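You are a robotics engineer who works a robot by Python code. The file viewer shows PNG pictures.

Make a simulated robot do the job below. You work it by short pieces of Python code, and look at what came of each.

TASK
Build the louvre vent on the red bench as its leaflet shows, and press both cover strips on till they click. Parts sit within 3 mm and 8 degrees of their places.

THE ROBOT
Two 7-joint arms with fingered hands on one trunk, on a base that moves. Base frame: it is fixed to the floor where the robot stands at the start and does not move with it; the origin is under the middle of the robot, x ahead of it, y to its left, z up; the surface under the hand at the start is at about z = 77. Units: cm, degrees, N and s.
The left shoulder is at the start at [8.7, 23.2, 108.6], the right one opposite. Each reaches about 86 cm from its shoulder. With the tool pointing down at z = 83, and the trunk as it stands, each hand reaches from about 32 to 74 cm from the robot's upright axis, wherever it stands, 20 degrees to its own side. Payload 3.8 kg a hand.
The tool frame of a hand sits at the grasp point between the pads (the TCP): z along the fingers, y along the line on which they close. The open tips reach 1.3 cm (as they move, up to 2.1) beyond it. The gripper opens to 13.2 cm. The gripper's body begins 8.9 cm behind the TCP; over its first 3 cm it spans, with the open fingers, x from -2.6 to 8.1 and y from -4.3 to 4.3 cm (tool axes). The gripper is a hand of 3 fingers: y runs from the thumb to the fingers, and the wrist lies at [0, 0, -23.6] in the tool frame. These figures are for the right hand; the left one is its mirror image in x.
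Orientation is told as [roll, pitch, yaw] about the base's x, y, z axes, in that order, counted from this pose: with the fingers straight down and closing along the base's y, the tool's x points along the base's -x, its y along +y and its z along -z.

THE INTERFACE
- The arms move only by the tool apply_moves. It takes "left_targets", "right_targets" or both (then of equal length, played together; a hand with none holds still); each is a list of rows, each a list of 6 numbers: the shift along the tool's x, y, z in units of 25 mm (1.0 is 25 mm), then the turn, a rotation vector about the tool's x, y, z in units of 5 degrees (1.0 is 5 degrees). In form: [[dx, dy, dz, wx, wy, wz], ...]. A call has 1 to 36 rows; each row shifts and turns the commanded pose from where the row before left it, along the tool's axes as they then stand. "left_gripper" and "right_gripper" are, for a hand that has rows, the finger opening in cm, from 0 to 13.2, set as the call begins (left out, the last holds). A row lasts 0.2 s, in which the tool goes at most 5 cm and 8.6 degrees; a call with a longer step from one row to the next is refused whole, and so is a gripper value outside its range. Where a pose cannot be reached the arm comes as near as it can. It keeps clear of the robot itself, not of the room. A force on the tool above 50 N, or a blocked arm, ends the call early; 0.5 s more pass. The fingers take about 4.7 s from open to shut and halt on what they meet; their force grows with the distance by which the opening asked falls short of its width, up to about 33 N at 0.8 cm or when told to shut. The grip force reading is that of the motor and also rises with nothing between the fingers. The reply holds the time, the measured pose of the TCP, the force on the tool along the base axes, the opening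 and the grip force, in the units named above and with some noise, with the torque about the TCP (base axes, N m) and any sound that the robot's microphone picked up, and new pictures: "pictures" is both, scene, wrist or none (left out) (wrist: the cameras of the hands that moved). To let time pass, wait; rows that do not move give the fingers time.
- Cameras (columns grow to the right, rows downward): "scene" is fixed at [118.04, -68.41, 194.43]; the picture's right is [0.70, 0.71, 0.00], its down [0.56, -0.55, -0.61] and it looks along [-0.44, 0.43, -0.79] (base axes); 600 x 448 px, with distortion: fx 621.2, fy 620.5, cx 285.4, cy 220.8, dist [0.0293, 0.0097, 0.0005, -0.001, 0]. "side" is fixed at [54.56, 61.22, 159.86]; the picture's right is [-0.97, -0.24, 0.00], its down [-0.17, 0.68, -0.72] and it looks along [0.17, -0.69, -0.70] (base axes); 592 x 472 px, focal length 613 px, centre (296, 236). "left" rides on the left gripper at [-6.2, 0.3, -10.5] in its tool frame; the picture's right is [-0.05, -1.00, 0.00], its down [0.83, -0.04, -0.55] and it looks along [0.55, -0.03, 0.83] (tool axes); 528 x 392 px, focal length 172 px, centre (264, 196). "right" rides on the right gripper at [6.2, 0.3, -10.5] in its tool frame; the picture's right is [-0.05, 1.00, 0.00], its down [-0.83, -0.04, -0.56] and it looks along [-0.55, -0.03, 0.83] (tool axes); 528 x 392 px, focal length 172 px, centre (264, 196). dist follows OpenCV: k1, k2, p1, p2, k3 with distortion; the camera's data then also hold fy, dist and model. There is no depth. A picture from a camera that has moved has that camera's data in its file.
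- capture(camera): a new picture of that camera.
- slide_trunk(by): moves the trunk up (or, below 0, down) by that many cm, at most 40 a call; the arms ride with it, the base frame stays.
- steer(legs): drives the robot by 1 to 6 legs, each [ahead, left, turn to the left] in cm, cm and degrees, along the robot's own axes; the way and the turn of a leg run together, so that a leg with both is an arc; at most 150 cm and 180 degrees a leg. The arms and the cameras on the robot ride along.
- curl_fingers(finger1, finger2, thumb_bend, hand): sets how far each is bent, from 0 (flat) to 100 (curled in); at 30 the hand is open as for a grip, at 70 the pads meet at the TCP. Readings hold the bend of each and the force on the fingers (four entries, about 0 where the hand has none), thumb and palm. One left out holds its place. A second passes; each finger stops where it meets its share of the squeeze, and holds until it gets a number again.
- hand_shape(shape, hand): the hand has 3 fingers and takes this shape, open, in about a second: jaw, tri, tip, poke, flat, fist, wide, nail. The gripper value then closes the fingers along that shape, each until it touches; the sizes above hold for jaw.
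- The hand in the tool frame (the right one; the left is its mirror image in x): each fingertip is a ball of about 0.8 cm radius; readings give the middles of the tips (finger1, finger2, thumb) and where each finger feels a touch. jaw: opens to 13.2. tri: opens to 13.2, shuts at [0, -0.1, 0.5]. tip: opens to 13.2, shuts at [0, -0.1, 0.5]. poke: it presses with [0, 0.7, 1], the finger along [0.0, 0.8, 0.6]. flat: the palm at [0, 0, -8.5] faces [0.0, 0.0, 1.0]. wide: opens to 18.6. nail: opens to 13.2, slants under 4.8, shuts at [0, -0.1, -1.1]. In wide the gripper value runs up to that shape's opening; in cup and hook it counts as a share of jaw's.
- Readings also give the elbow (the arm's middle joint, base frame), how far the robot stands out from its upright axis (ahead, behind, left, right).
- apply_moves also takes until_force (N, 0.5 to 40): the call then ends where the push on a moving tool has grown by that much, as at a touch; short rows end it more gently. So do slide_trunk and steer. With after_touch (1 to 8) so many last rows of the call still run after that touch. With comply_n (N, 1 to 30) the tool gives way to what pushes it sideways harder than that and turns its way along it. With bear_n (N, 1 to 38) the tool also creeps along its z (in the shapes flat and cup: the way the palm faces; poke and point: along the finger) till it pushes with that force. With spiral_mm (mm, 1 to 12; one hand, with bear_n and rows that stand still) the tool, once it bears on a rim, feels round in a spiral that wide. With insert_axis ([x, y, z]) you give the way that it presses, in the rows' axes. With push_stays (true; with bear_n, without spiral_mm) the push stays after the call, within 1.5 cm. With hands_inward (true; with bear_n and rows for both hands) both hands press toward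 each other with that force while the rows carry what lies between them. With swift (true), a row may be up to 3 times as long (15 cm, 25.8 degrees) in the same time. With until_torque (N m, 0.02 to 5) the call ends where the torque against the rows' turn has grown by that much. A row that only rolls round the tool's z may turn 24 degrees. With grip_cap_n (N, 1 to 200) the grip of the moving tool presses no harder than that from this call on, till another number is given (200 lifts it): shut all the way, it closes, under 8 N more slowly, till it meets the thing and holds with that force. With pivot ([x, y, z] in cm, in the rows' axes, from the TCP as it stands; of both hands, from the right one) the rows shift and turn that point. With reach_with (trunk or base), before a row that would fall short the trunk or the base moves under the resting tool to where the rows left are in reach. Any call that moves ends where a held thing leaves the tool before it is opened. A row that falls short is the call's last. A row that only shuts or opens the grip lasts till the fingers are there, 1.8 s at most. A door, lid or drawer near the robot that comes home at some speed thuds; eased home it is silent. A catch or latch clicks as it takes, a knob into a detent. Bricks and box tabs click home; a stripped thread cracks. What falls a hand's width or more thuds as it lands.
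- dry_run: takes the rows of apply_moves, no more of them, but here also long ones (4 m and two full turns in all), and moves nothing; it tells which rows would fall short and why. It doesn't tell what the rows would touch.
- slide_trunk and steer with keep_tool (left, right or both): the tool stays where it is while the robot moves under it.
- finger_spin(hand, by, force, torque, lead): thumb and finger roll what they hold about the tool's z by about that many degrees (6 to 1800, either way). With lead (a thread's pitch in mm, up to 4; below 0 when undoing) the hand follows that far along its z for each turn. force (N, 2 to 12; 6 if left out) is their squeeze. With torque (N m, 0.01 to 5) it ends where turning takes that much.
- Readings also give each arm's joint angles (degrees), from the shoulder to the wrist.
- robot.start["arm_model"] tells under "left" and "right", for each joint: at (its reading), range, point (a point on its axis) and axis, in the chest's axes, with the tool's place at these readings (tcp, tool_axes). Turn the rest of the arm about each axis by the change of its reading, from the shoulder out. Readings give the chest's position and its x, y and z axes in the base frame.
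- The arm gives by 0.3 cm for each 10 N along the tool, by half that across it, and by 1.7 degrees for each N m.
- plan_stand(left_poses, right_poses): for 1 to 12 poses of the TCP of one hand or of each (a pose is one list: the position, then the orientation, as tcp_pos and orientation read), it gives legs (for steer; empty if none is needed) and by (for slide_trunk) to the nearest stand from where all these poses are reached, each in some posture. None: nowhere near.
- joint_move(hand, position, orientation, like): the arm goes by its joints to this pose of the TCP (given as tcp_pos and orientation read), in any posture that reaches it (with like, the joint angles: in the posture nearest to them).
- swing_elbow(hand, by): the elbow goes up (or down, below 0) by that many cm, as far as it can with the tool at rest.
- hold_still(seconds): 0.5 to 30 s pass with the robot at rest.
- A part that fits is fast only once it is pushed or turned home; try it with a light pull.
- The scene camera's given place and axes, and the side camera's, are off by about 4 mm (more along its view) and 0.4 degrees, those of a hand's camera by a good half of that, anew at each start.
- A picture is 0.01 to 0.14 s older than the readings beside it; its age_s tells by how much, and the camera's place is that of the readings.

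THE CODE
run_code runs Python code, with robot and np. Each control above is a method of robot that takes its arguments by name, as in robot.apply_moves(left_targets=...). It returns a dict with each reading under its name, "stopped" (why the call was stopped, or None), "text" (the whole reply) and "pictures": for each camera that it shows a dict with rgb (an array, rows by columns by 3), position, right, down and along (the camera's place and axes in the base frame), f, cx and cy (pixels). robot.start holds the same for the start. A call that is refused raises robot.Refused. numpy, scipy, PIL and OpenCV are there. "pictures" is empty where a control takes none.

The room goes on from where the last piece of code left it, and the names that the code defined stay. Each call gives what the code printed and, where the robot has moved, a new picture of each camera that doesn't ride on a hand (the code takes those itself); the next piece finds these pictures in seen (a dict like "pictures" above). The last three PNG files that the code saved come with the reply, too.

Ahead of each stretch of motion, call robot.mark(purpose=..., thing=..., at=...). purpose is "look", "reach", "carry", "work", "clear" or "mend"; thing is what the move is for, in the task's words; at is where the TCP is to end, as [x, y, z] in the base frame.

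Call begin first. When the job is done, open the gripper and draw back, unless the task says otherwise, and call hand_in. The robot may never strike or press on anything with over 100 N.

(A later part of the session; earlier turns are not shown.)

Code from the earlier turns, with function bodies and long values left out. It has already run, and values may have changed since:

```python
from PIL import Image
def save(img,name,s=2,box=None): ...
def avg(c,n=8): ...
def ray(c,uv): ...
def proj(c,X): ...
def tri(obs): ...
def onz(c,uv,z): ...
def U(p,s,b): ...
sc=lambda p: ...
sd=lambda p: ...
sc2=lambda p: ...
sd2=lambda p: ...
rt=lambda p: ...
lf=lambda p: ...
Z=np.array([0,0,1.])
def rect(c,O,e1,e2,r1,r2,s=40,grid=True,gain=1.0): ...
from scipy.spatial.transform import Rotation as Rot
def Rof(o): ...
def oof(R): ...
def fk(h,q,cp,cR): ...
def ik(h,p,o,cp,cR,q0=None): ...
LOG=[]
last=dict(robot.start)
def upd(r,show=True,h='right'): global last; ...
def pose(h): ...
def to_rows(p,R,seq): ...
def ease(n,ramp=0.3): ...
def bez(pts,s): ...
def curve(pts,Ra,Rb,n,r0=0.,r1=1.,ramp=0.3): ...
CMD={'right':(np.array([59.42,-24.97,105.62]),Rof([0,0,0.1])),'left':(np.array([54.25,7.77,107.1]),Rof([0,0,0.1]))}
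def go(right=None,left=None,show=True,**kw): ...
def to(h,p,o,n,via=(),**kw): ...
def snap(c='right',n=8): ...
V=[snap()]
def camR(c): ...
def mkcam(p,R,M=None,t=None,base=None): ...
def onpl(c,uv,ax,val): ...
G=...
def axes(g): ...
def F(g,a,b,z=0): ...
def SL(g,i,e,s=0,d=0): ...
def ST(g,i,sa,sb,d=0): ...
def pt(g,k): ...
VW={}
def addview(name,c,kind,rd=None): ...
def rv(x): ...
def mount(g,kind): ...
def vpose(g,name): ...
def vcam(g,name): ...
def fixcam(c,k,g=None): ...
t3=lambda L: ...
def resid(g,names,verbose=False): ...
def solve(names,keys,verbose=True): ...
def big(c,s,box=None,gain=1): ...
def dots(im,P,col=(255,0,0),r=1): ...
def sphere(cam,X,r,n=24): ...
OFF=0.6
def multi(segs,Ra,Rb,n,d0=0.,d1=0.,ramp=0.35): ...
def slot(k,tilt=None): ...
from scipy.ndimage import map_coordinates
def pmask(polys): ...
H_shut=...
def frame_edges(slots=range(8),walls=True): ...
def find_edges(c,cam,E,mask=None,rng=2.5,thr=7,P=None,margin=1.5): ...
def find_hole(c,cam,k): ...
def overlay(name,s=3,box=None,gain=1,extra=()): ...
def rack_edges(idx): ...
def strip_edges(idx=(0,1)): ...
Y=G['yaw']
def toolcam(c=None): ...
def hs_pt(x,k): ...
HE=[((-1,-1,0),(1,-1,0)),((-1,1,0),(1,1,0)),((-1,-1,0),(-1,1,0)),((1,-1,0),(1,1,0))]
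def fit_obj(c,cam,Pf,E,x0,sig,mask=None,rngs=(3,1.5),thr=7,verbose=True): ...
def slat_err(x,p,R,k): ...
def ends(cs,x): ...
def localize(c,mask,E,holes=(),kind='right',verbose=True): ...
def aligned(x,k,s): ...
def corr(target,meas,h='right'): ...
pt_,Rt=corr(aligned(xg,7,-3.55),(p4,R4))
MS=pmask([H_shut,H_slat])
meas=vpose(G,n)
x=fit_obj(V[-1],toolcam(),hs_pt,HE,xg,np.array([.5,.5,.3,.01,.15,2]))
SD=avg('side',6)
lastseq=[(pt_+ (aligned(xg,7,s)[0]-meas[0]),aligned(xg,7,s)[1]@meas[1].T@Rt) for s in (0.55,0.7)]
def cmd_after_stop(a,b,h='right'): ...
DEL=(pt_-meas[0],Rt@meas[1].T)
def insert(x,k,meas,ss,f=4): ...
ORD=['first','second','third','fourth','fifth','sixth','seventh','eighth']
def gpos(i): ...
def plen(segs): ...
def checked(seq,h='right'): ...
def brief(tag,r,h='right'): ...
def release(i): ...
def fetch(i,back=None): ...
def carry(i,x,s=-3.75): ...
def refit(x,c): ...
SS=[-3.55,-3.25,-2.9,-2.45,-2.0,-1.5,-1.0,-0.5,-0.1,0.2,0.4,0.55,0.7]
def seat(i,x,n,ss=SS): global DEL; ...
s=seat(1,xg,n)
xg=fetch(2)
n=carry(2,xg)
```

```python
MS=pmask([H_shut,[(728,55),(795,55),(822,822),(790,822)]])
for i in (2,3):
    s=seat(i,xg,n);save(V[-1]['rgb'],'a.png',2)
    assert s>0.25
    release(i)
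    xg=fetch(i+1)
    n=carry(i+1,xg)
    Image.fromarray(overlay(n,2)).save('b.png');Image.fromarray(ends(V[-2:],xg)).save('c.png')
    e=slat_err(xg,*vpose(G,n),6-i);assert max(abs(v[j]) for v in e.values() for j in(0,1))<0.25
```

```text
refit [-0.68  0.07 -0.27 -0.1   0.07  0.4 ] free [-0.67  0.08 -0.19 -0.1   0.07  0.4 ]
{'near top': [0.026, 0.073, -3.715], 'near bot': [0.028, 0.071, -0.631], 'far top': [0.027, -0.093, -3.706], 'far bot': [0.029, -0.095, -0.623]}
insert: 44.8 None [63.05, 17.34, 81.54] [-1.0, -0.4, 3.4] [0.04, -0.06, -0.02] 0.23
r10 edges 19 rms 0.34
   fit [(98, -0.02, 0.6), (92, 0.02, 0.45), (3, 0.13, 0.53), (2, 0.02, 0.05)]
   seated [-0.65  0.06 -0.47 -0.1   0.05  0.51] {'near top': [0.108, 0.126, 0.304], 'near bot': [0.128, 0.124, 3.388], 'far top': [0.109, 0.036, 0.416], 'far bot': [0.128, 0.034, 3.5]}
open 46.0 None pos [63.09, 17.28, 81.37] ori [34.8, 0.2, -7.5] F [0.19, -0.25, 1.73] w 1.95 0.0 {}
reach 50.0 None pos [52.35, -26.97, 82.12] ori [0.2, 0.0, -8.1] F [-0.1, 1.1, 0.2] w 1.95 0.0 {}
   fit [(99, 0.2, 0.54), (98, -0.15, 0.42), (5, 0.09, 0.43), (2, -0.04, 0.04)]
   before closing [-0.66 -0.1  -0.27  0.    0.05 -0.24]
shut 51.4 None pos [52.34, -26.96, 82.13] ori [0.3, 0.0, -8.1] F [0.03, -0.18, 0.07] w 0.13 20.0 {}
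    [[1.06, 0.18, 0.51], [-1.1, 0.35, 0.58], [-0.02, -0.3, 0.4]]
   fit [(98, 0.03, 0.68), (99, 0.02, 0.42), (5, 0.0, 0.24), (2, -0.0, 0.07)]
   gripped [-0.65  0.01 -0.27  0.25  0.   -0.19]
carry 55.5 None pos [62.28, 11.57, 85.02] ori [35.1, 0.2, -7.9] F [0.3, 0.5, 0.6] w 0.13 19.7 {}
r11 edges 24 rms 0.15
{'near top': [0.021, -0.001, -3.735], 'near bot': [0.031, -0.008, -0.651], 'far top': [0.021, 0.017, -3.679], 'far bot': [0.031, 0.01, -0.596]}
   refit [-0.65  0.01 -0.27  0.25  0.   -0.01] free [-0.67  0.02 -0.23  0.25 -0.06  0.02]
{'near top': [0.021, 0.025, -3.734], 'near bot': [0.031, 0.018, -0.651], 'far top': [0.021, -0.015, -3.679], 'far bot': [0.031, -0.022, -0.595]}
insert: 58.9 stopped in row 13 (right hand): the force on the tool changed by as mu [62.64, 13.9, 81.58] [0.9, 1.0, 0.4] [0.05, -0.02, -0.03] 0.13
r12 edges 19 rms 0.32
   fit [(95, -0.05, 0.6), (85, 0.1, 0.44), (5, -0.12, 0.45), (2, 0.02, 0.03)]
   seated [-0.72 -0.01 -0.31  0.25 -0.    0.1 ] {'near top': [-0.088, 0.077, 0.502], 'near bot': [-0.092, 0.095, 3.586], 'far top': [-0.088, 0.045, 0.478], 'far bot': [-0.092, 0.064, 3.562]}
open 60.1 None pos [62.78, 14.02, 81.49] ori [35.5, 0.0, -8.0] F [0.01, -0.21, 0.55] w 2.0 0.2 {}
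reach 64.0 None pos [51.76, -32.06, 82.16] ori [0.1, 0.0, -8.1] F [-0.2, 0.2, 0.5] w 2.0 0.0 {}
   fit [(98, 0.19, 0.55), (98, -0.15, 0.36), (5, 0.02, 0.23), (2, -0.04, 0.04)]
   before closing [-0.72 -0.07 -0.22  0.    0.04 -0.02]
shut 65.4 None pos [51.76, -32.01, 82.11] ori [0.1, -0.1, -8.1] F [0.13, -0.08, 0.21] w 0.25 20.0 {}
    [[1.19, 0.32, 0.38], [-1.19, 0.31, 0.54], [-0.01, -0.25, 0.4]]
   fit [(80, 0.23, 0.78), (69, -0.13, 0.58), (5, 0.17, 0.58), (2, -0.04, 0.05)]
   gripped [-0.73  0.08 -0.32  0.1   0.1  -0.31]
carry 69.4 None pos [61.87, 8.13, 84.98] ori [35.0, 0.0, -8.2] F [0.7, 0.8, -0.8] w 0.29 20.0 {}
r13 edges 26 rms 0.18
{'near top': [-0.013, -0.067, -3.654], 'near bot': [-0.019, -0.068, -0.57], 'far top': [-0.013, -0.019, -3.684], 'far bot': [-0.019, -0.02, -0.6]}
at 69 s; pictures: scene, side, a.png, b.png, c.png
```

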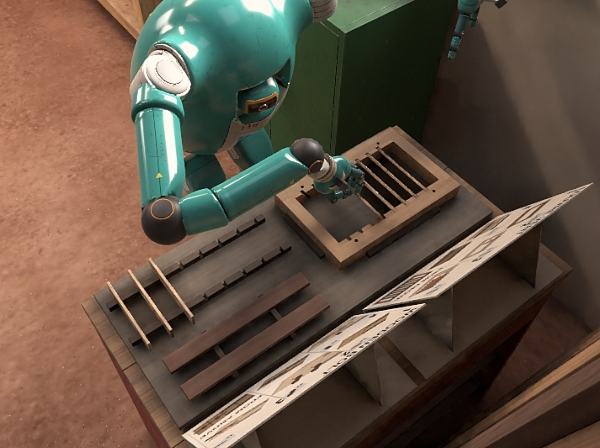

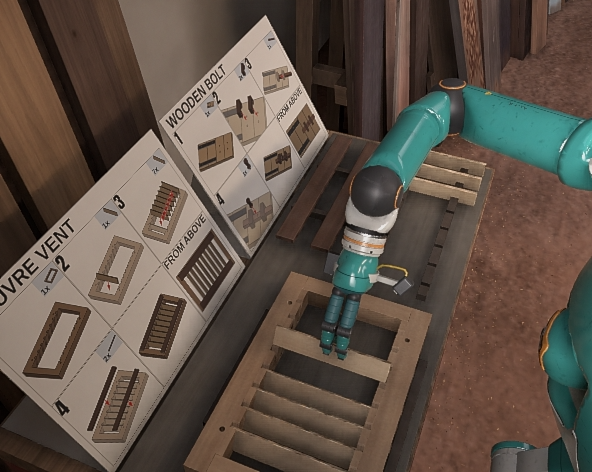

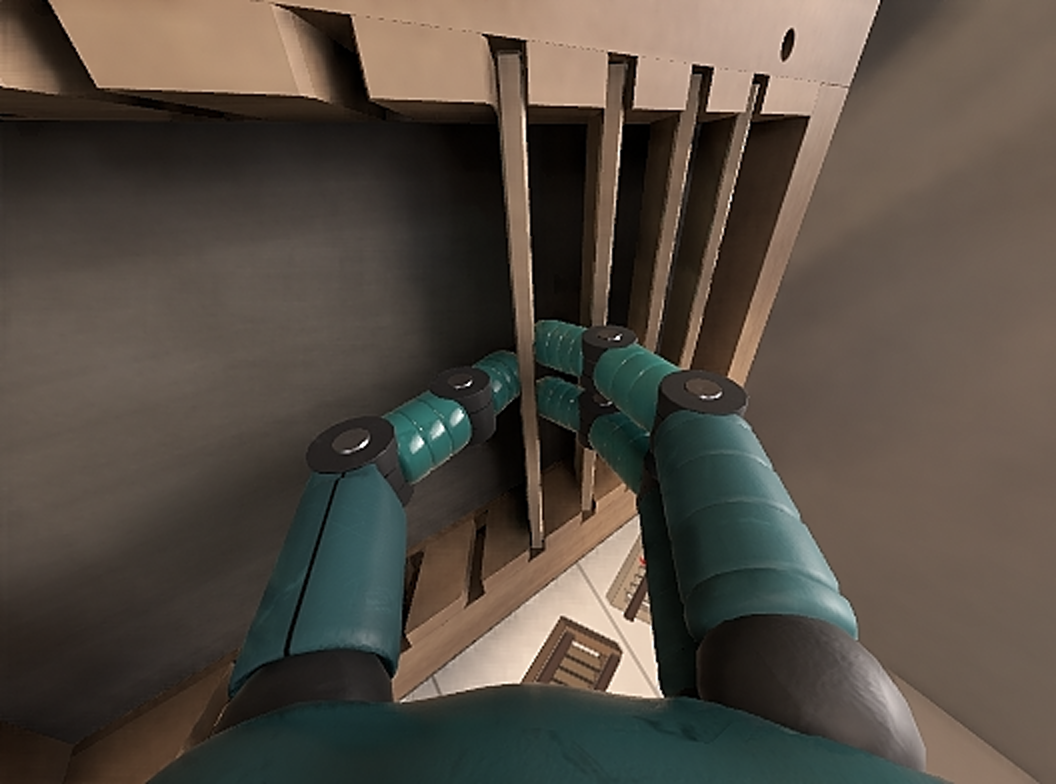

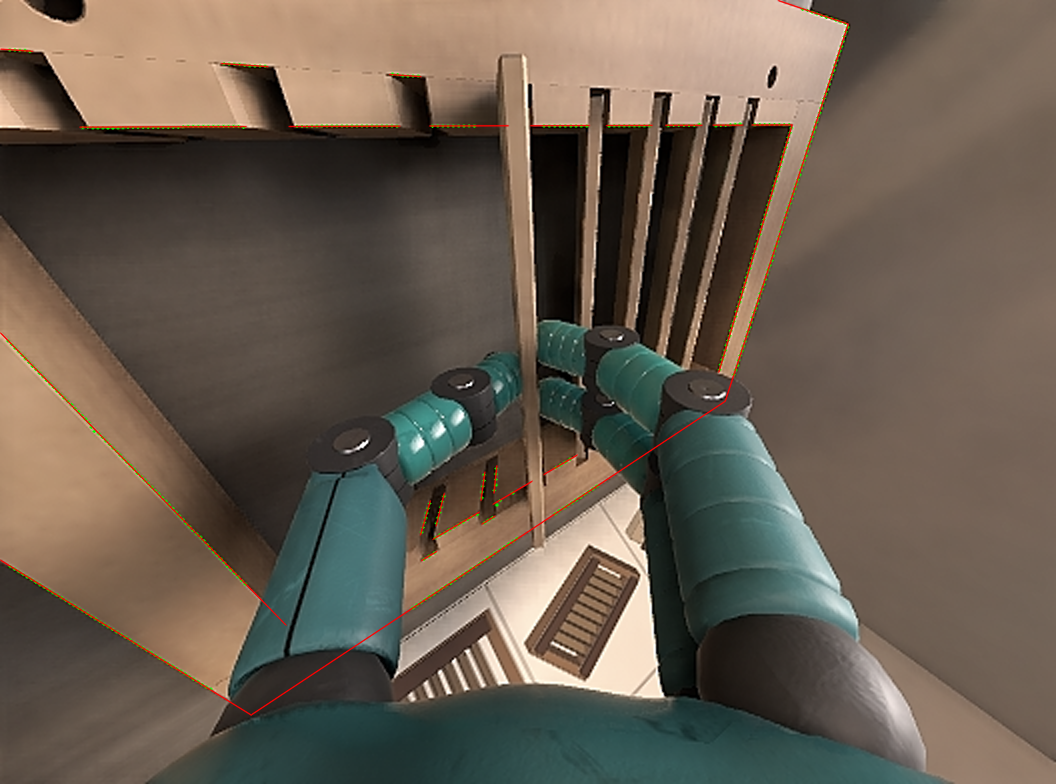

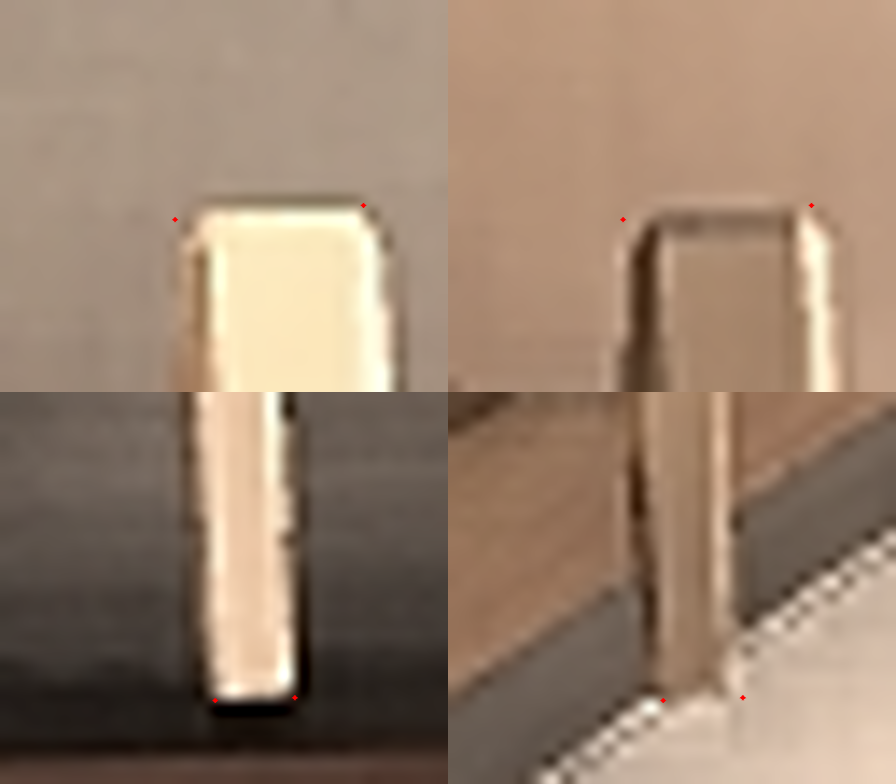

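```python
s=seat(4,xg,n);assert s>0.25
release(4)
xg=fetch(5)
n=carry(5,xg)
Image.fromarray(overlay(n,2)).save('b.png')
e=slat_err(xg,*vpose(G,n),2);assert max(abs(v[j]) for v in e.values() for j in(0,1))<0.25
s=seat(5,xg,n);save(V[-1]['rgb'],'a.png',3)
SC=avg('scene',6);save(SC['rgb'],'c.png',9,(280,135,400,255))
tc=toolcam()
for nm,uv,x in [('thumb dip',(692,572),.85),('thumb dip',(692,572),1.0),('thumb pip',(527,661),.95),('thumb pip',(527,661),1.15),('pip l',(460,690),1.05),('pip r',(591,650),1.05),('dip l',(646,583),.9),('dip r',(735,570),.9)]:
    print(nm,onpl(tc,np.array(uv)/3,0,x))
print(last['right_fingertips'],last['right_bend'])
```

```text
refit [-0.73  0.07 -0.32  0.1   0.1   0.11] free [-0.72  0.08 -0.31  0.1  -0.01  0.11]
{'near top': [-0.013, -0.007, -3.653], 'near bot': [-0.019, -0.008, -0.57], 'far top': [-0.013, -0.091, -3.684], 'far bot': [-0.018, -0.092, -0.6]}
insert: 72.8 stopped in row 13 (right hand): the force on the tool changed by as mu [62.21, 10.41, 81.59] [-1.2, -0.9, 1.3] [0.06, 0.0, 0.04] 0.32
r14 edges 20 rms 0.31
   fit [(95, 0.03, 0.62), (91, -0.0, 0.53), (4, 0.01, 0.16)]
   seated [-0.79  0.03 -0.37  0.1   0.11 -0.06] {'near top': [-0.058, 0.087, 0.413], 'near bot': [-0.059, 0.086, 3.497], 'far top': [-0.058, 0.048, 0.405], 'far bot': [-0.059, 0.048, 3.489]}
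open 73.9 None pos [62.22, 10.44, 81.56] ori [35.0, 0.0, -8.1] F [-0.02, -0.04, 0.26] w 2.01 0.0 {}
reach 77.9 None pos [51.01, -36.87, 82.03] ori [0.0, 0.2, -8.2] F [0.9, 0.5, 0.7] w 2.06 0.0 {}
   fit [(99, 0.34, 0.54), (100, -0.29, 0.32), (5, 0.12, 0.49), (2, -0.13, 0.23)]
   before closing [-0.68 -0.11 -0.41  0.    0.08 -0.07]
shut 79.3 None pos [51.0, -36.85, 82.04] ori [0.0, 0.2, -8.2] F [0.05, 0.23, 0.26] w 0.32 20.4 {}
    [[1.19, 0.26, 0.43], [-1.08, 0.31, 0.6], [-0.01, -0.29, 0.44]]
   fit [(93, 0.18, 0.47), (89, -0.17, 0.48), (4, 0.0, 0.14), (2, -0.17, 0.34)]
   gripped [-0.67 -0.01 -0.4   0.   -0.12  0.09]
carry 83.2 None pos [61.43, 4.8, 84.9] ori [34.8, 0.4, -7.8] F [0.3, -0.5, -0.1] w 0.27 20.1 {}
r15 edges 27 rms 0.2
{'near top': [0.038, 0.085, -3.686], 'near bot': [0.046, 0.077, -0.602], 'far top': [0.038, 0.058, -3.639], 'far bot': [0.046, 0.049, -0.555]}
   refit [-0.67  0.03 -0.4   0.   -0.12  0.46] free [-0.72  0.04 -0.37  0.   -0.21  0.5 ]
{'near top': [0.038, 0.179, -3.685], 'near bot': [0.046, 0.171, -0.601], 'far top': [0.039, 0.034, -3.639], 'far bot': [0.047, 0.026, -0.555]}
insert: 86.1 None [61.84, 7.26, 81.55] [-0.7, -1.1, 3.0] [0.04, -0.02, 0.03] 0.27
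r16 edges 22 rms 0.27
   fit [(95, -0.02, 0.59), (92, 0.05, 0.48), (5, -0.0, 0.12), (2, 0.01, 0.02)]
   seated [-0.73  0.02 -0.39  0.   -0.13  0.3 ] {'near top': [-0.068, 0.089, 0.513], 'near bot': [-0.073, 0.104, 3.597], 'far top': [-0.068, 0.041, 0.485], 'far bot': [-0.073, 0.056, 3.568]}
thumb dip [ 0.85 -2.01 -1.35]
thumb dip [ 1.   -1.94 -1.6 ]
thumb pip [ 0.95 -4.21 -4.04]
thumb pip [ 1.15 -4.04 -4.27]
pip l [ 1.05 -4.87 -4.75]
pip r [ 1.05 -3.18 -3.95]
dip l [ 0.9  -2.84 -1.77]
dip r [ 0.9  -1.12 -1.43]
[[1.11, 0.83, 0.52], [-1.11, 0.8, 0.55], [0.01, -0.89, 0.29]] [70.0, 70.0, 69.0]
at 86 s; pictures: scene, side, b.png, a.png, c.png
```

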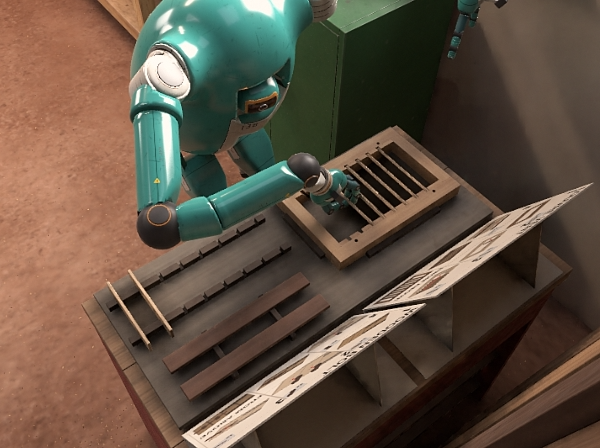

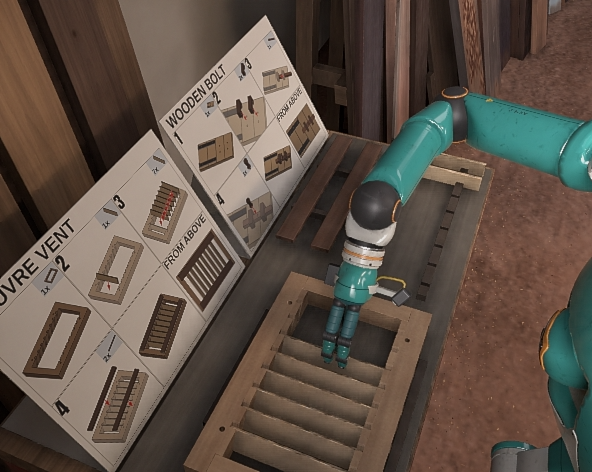

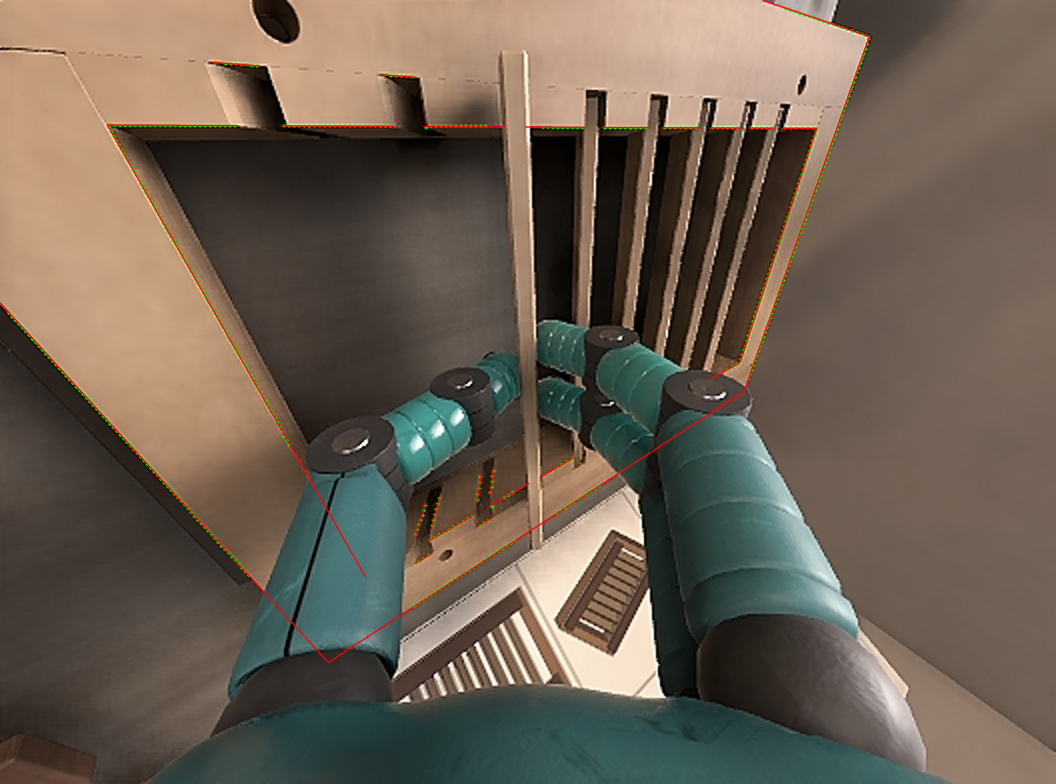

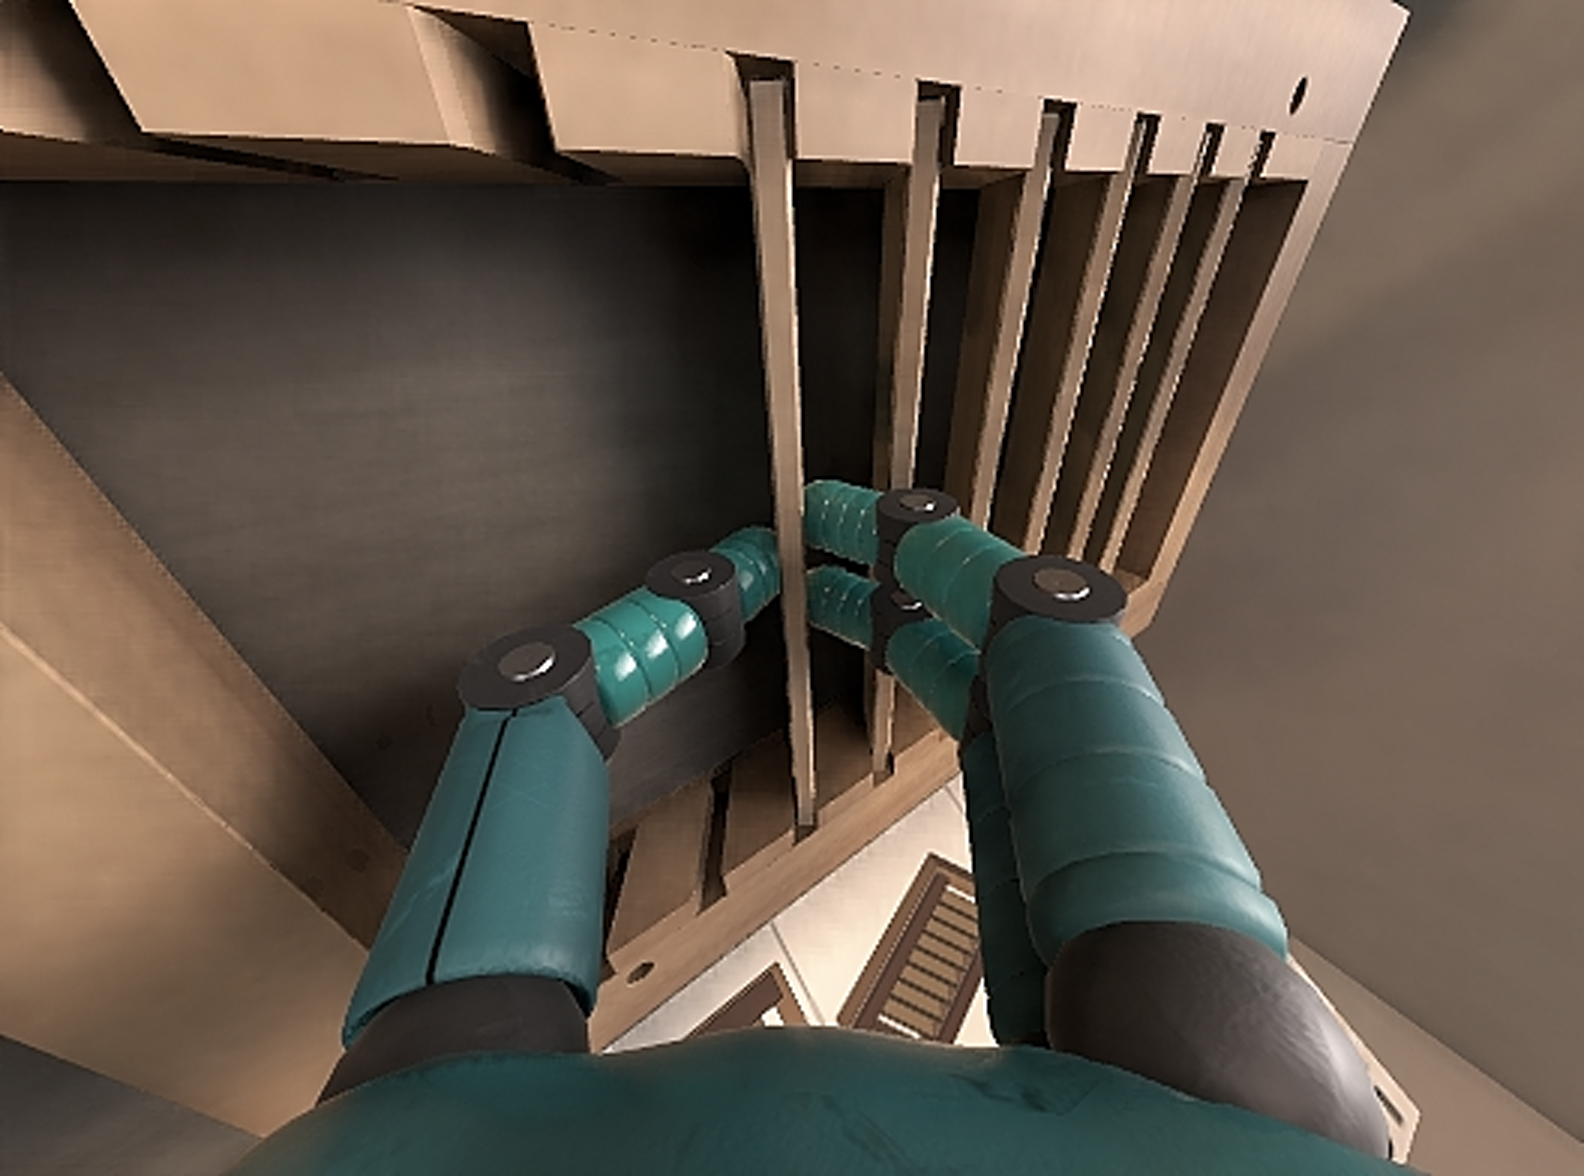

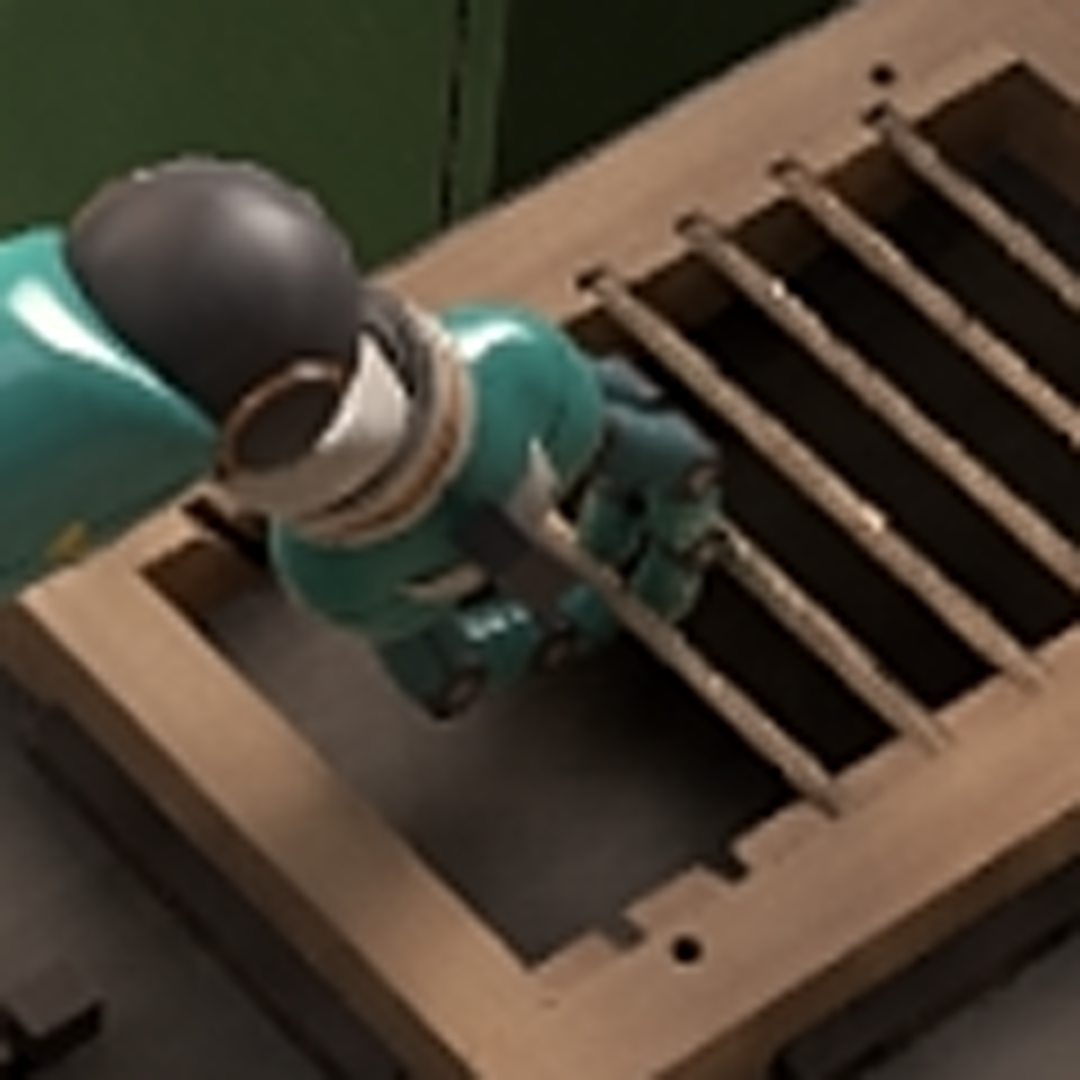

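```python
def gpos(i): return F(G,-4.51-OFF,-25.975-5*i+0.0,G['sz']-G['zt']+0.02)
release(5)
xg=fetch(6)
n=carry(6,xg)
Image.fromarray(overlay(n,2)).save('b.png');Image.fromarray(ends(V[-2:],xg)).save('c.png')
def thumb_gap(p,R,op=0.):
    J=np.array([[0,-0.9-op,0.35],[0,-2.0-0.87*op,-1.5-0.15*op],[0,-4.1-0.6*op,-4.2-0.35*op],[0,-3.6,-9]]);rad=[0.8,0.88,0.98,1.0];best=9
    for j in range(3):
        for u in np.linspace(0,1,30):
            q=axes(G)@(p+R@(J[j]*(1-u)+J[j+1]*u)-F(G,0,0));db=max(q[1]+G['ib'],-G['ob']-q[1],0);dz=max(q[2],0)
            best=min(best,np.hypot(db,dz)-(rad[j]*(1-u)+rad[j+1]*u))
    return round(float(best),2)
for k in (1,0):
    print(k,[(s,thumb_gap(*aligned(xg,k,s)),thumb_gap(*aligned(xg,k,s),0.45)) for s in (0.45,0.2,0,-0.2,-0.4,-0.6,-1,-1.4,-1.6,-1.8,-2,-2.2,-2.5)])
```

```text
open 87.4 None pos [61.66, 7.33, 81.45] ori [35.2, 0.0, -7.8] F [-0.08, -0.34, 1.25] w 2.05 0.0 {}
reach 91.4 None pos [50.26, -41.9, 82.16] ori [0.1, 0.2, -8.4] F [-0.1, 0.6, 0.1] w 2.06 0.0 {}
   fit [(98, 0.05, 0.54), (98, -0.04, 0.35), (2, -0.01, 0.03)]
   before closing [-0.41 -0.01 -0.4   0.    0.   -0.35]
shut 92.9 None pos [50.27, -41.87, 82.19] ori [0.1, 0.2, -8.4] F [0.12, 0.15, 0.03] w 0.26 20.2 {}
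    [[1.11, 0.21, 0.55], [-1.2, 0.18, 0.44], [-0.04, -0.45, 0.29]]
   fit [(97, 0.01, 0.59), (97, 0.02, 0.41), (3, -0.38, 0.83), (2, -0.0, 0.05)]
   gripped [-0.23 -0.08 -0.4   0.1  -0.19 -0.35]
carry 96.8 None pos [61.46, 1.44, 85.12] ori [35.5, 0.1, -8.4] F [0.3, -1.2, -0.8] w 0.26 19.7 {}
r17 edges 24 rms 0.19
{'near top': [-0.015, 0.159, -3.746], 'near bot': [-0.04, 0.179, -0.662], 'far top': [-0.015, 0.102, -3.891], 'far bot': [-0.04, 0.122, -0.807]}
1 [(0.45, -0.2, -0.45), (0.2, -0.17, -0.34), (0, -0.09, -0.22), (-0.2, 0.02, -0.1), (-0.4, 0.15, 0.02), (-0.6, 0.28, 0.14), (-1, 0.53, 0.38), (-1.4, 0.79, 0.62), (-1.6, 0.91, 0.74), (-1.8, 1.04, 0.87), (-2, 1.17, 0.99), (-2.2, 1.3, 1.11), (-2.5, 1.49, 1.29)]
0 [(0.45, -0.94, -0.94), (0.2, -0.91, -0.92), (0, -0.9, -0.91), (-0.2, -0.86, -0.9), (-0.4, -0.75, -0.88), (-0.6, -0.64, -0.87), (-1, -0.42, -0.74), (-1.4, -0.21, -0.54), (-1.6, -0.1, -0.44), (-1.8, 0.01, -0.34), (-2, 0.12, -0.24), (-2.2, 0.23, -0.13), (-2.5, 0.39, 0.02)]
at 97 s; pictures: scene, side, b.png, c.png
```

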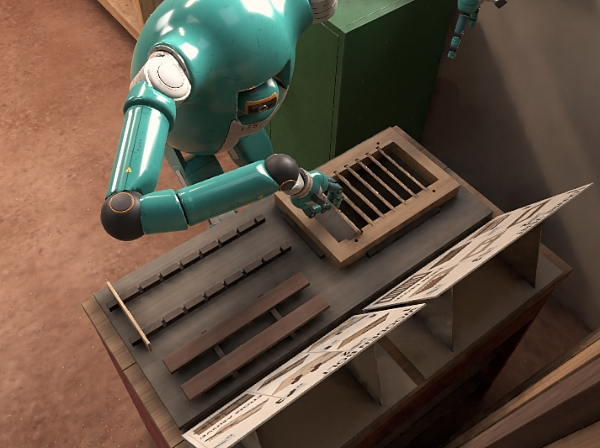

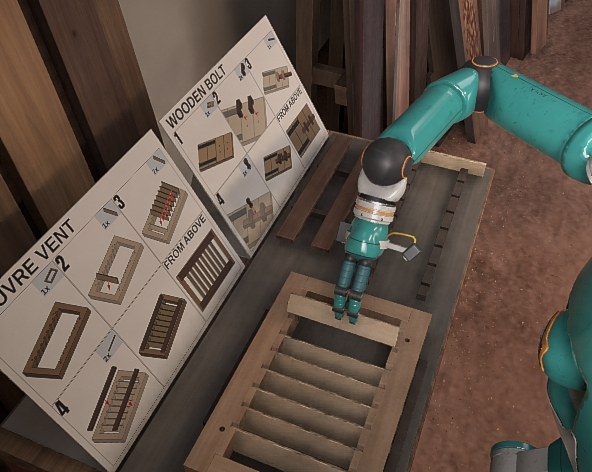

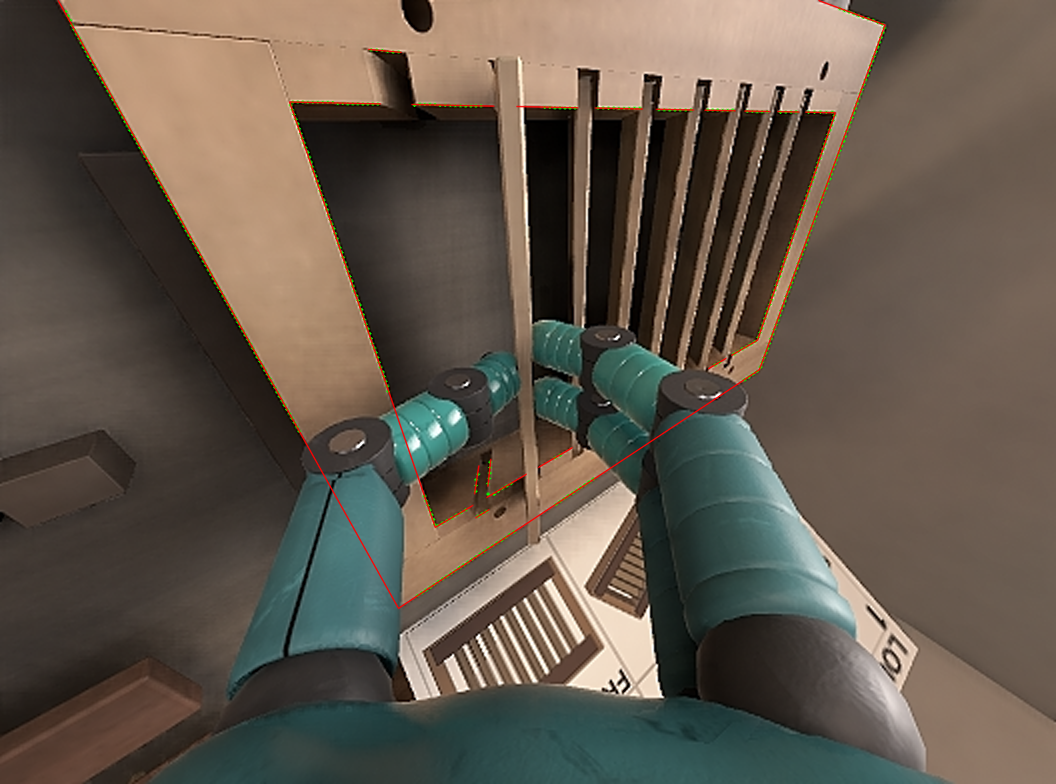

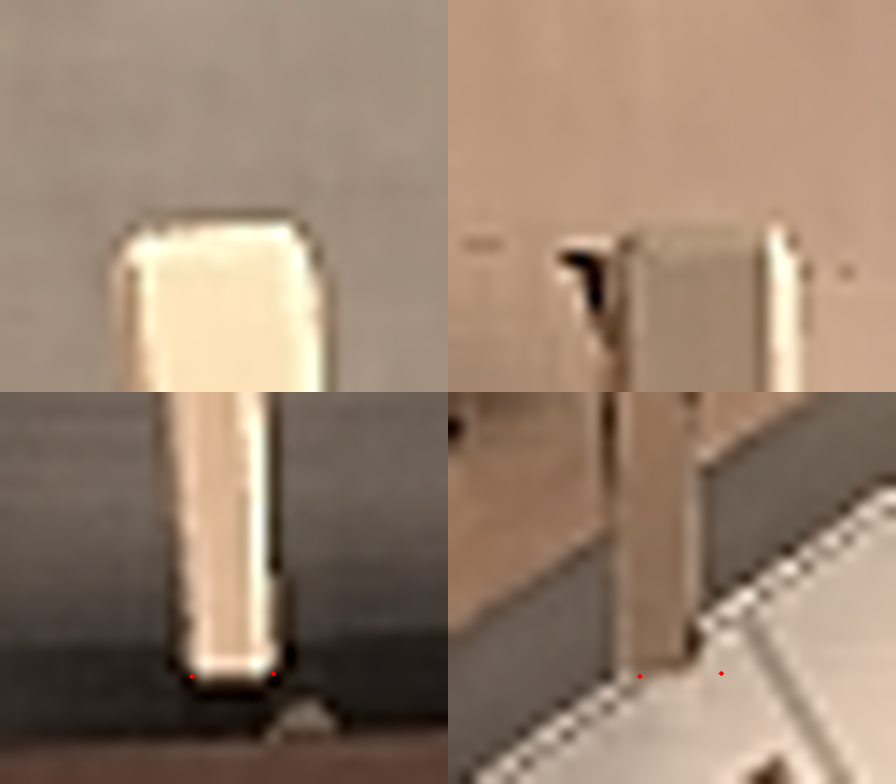

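```python
def best_fit(c,x0,verbose=True):
    # start from the near end found as the top of the bright strip
    g=c['f32'].mean(2);tc=toolcam();xs_=np.arange(7.2,9.2,0.02)
    pp=proj(tc,[[u,x0[1]-0.05,x0[2]] for u in xs_])-0.5;pr=map_coordinates(g,[pp[:,1],pp[:,0]],order=1,mode='nearest');j=np.argmax(pr[:-3]-pr[3:])
    x=np.array(x0,float);x[0]=xs_[j]+0.03-G['sl']/2
    return fit_obj(c,tc,hs_pt,HE,x,np.array([.5,.5,.3,.01,.15,2]),rngs=(3,2,1.5),verbose=verbose)
xg=best_fit(V[-2],[-0.7,-0.08,-0.2,0.1,-0.2,-0.35]);print(xg)
xg=refit(xg,V[-1])
Image.fromarray(ends(V[-2:],xg)).save('c.png')
meas=vpose(G,n);print(slat_err(xg,*meas,1))
for k in (1,0):
    print(k,[(s,thumb_gap(*aligned(xg,k,s)),thumb_gap(*aligned(xg,k,s),0.45)) for s in (0.45,0.2,0,-0.2,-0.4,-0.6,-1,-1.4,-1.6,-1.8,-2,-2.2,-2.5)])
```

```text
fit [(96, 0.18, 0.59), (97, -0.13, 0.42), (5, 0.01, 0.19), (2, -0.05, 0.02)]
[-0.7  -0.09 -0.11  0.1  -0.15 -0.34]
   refit [-0.7  -0.1  -0.11  0.1  -0.15  0.39] free [-0.7  -0.09 -0.09  0.1  -0.16  0.4 ]
{'near top': [-0.489, 0.248, -3.466], 'near bot': [-0.511, 0.269, -0.382], 'far top': [-0.486, -0.038, -3.596], 'far bot': [-0.509, -0.018, -0.512]}
1 [(0.45, -0.14, -0.3), (0.2, -0.03, -0.15), (0, 0.09, -0.03), (-0.2, 0.22, 0.09), (-0.4, 0.35, 0.21), (-0.6, 0.47, 0.33), (-1, 0.73, 0.57), (-1.4, 0.99, 0.81), (-1.6, 1.11, 0.93), (-1.8, 1.24, 1.05), (-2, 1.37, 1.17), (-2.2, 1.5, 1.3), (-2.5, 1.69, 1.48)]
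0 [(0.45, -0.91, -0.92), (0.2, -0.89, -0.9), (0, -0.81, -0.89), (-0.2, -0.69, -0.87), (-0.4, -0.58, -0.86), (-0.6, -0.47, -0.79), (-1, -0.25, -0.58), (-1.4, -0.03, -0.38), (-1.6, 0.07, -0.28), (-1.8, 0.18, -0.18), (-2, 0.29, -0.07), (-2.2, 0.4, 0.03), (-2.5, 0.56, 0.19)]
at 97 s; pictures: c.png
```

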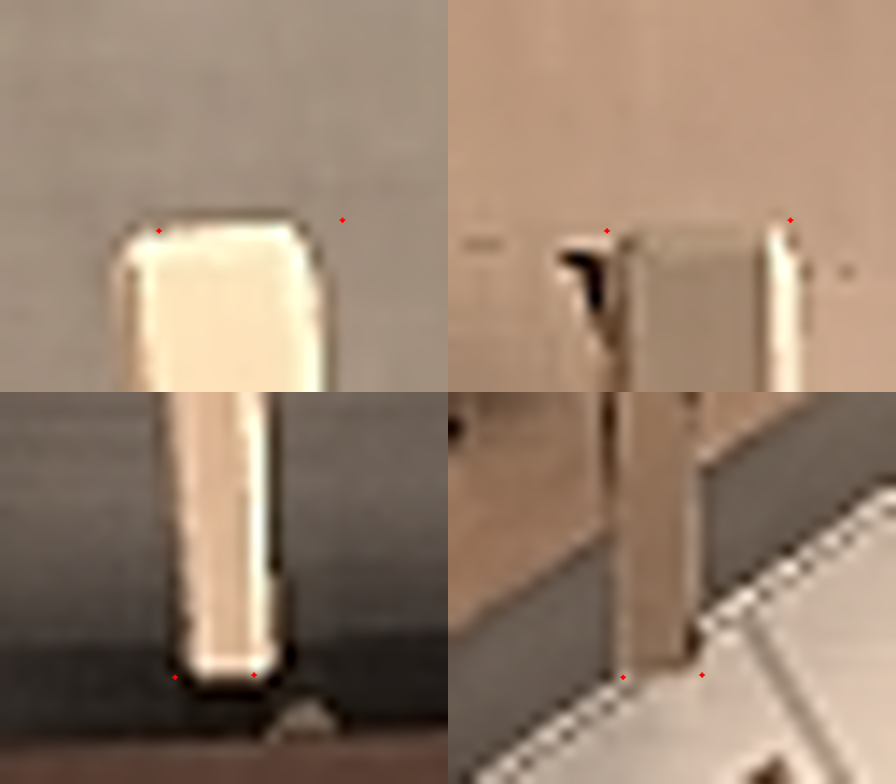

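```python
robot.mark(purpose='carry',thing='seventh slat',at=aligned(xg,1,-0.2)[0].tolist())
q,Rq=corr(aligned(xg,1,-3.5),meas)
r=go(right=to('right',q,Rq,2),show=False);brief('align',r)
V.append(snap(n=6));n=localize(V[-1],MS,frame_edges(slots=range(1)));meas=vpose(G,n);e=slat_err(xg,*meas,1);print(e)
DEL=(CMD['right'][0]-meas[0],CMD['right'][1]@meas[1].T)
assert max(abs(v[j]) for v in e.values() for j in(0,1))<0.15
r=insert(xg,1,meas,[-3.42,-3.2,-2.9,-2.45,-2.0,-1.5,-1.0,-0.6,-0.3,-0.15])
V.append(snap(n=4));n2=localize(V[-1],MS,frame_edges(slots=range(1)))
x2=fit_obj(V[-1],toolcam(),hs_pt,HE,xg,np.array([.5,.5,.3,.01,.15,2]));print(x2,slat_err(x2,*vpose(G,n2),1),thumb_gap(*vpose(G,n2)),last['right_bend'],last['right_finger forces'],last['right_touch'])
save(V[-1]['rgb'],'a.png',3)
```

```text
align 97.5 None pos [60.9, 1.4, 84.98] ori [34.8, 0.1, -7.4] F [0.3, -0.3, 0.2] w 0.26 19.9 {}
r18 edges 23 rms 0.23
{'near top': [-0.035, -0.066, -3.513], 'near bot': [-0.029, -0.085, -0.429], 'far top': [-0.035, -0.086, -3.477], 'far bot': [-0.029, -0.105, -0.393]}
insert: 100.3 stopped in row 10 (right hand): the force on the tool changed by as mu [61.14, 3.32, 82.38] [2.4, -0.1, 0.9] [0.01, 0.0, 0.0] 0.29
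r19 edges 24 rms 0.39
   fit [(94, -0.07, 0.59), (94, 0.1, 0.38), (5, 0.05, 0.39), (2, 0.06, 0.33)]
[-0.72 -0.09 -0.12  0.1  -0.17  0.38] {'near top': [0.05, 0.046, -0.225], 'near bot': [0.056, 0.063, 2.858], 'far top': [0.05, 0.038, -0.189], 'far bot': [0.056, 0.054, 2.895]} 0.22 [70.0, 70.0, 68.0] [8.5, 10.2, 0.0, 0.0, 19.1, 0.0] [[1.17, 0.21, 0.53], [-1.12, 0.21, 0.52], [-0.03, -0.38, 0.42]]
at 100 s; pictures: scene, side, a.png
```

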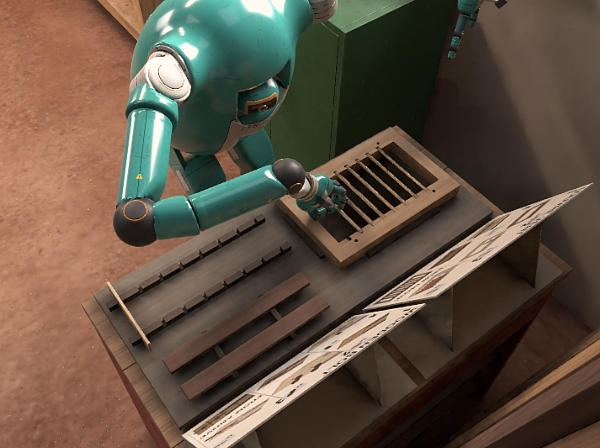

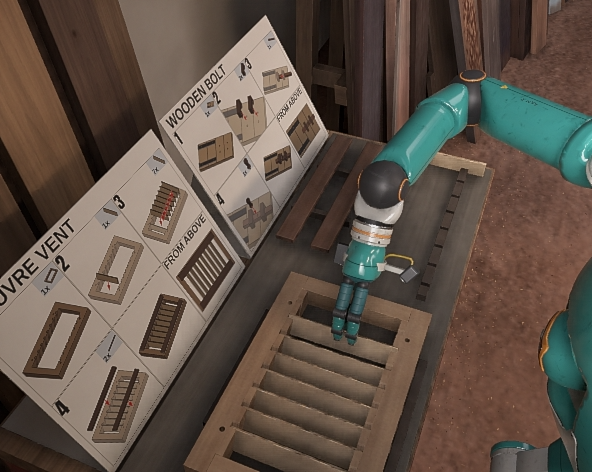

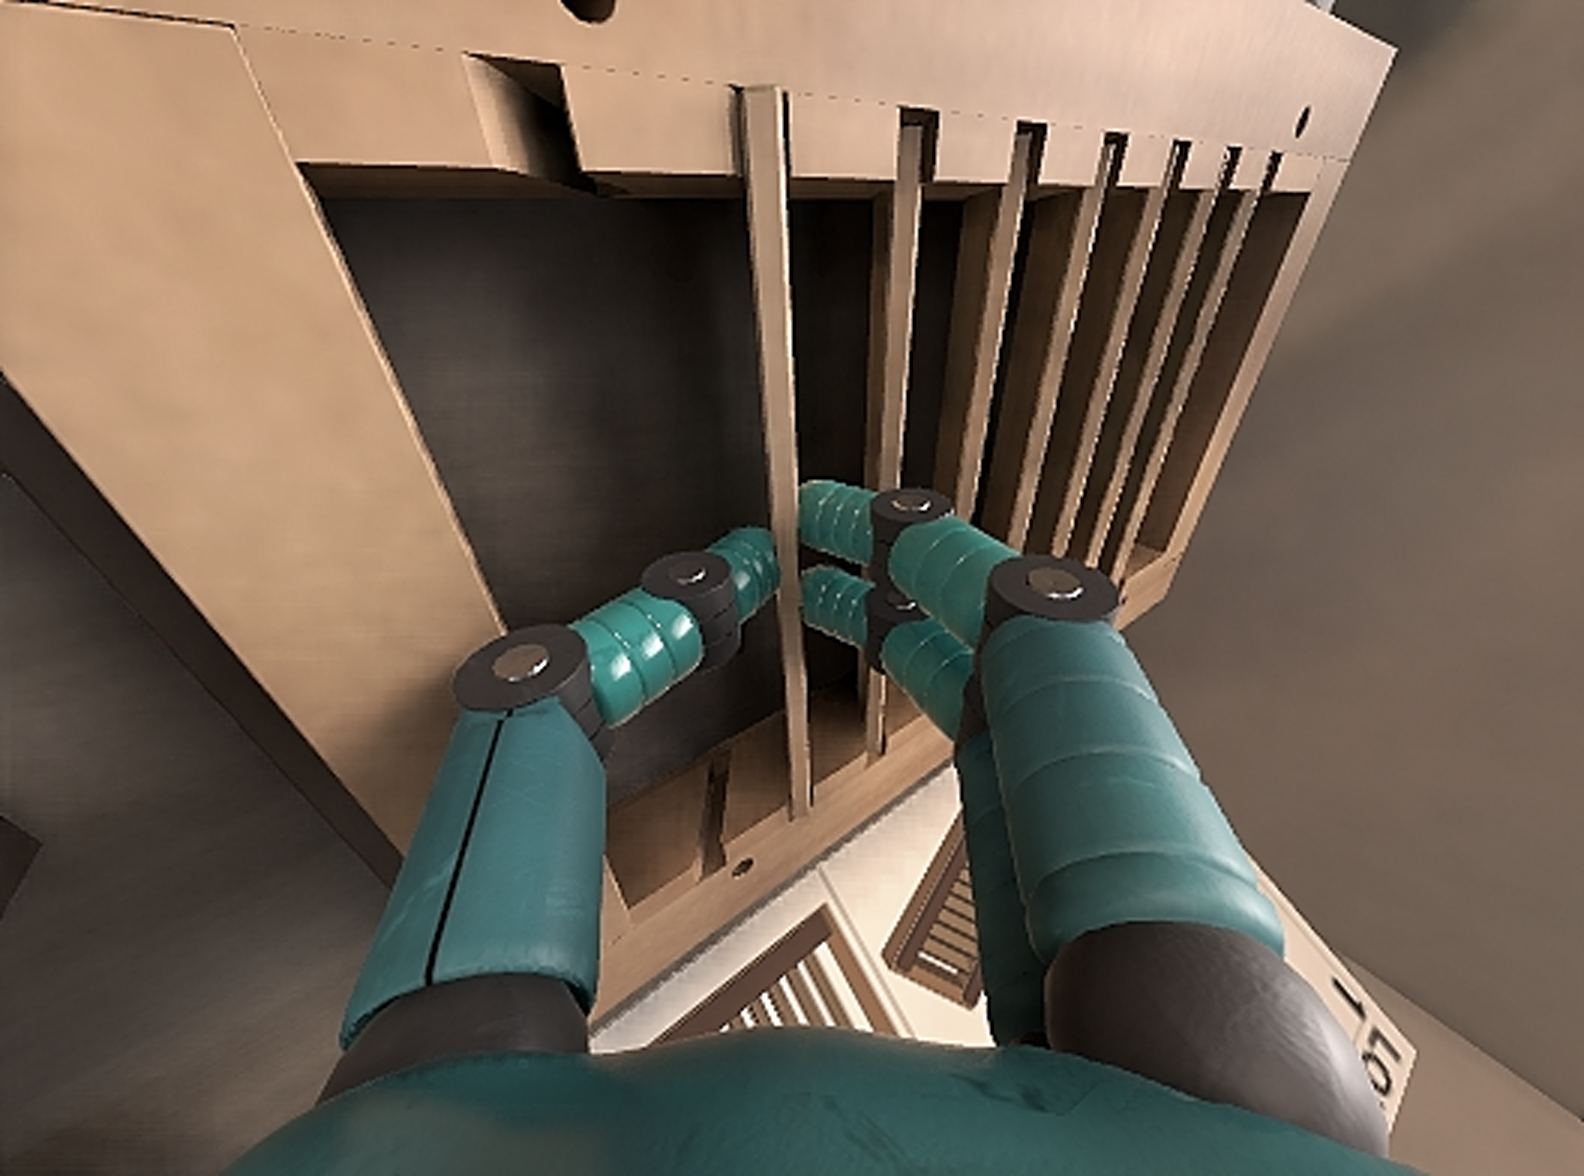

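```python
p,R=CMD['right'];robot.mark(purpose='clear',thing='seventh slat',at=(p-3*R[:,2]).tolist())
r=upd(robot.curl_fingers(finger1=63,finger2=63,thumb_bend=67,hand='right'),False);brief('open',r);print(r['right_bend'],r['right_fingertips'],r['right_finger forces'])
V.append(snap(n=4));save(V[-1]['rgb'],'a.png',3)
```

```text
open 101.6 None pos [61.1, 3.19, 82.43] ori [35.1, 0.1, -7.5] F [0.4, 0.52, 1.37] w 1.54 1.4 {}
[64.0, 64.0, 69.0] [[1.16, 1.83, 0.51], [-1.24, 1.91, 0.51], [0.02, -0.96, 0.43]] [0.0, 0.1, 0.0, 0.0, 2.9, 0.1]
at 102 s; pictures: scene, side, a.png
```

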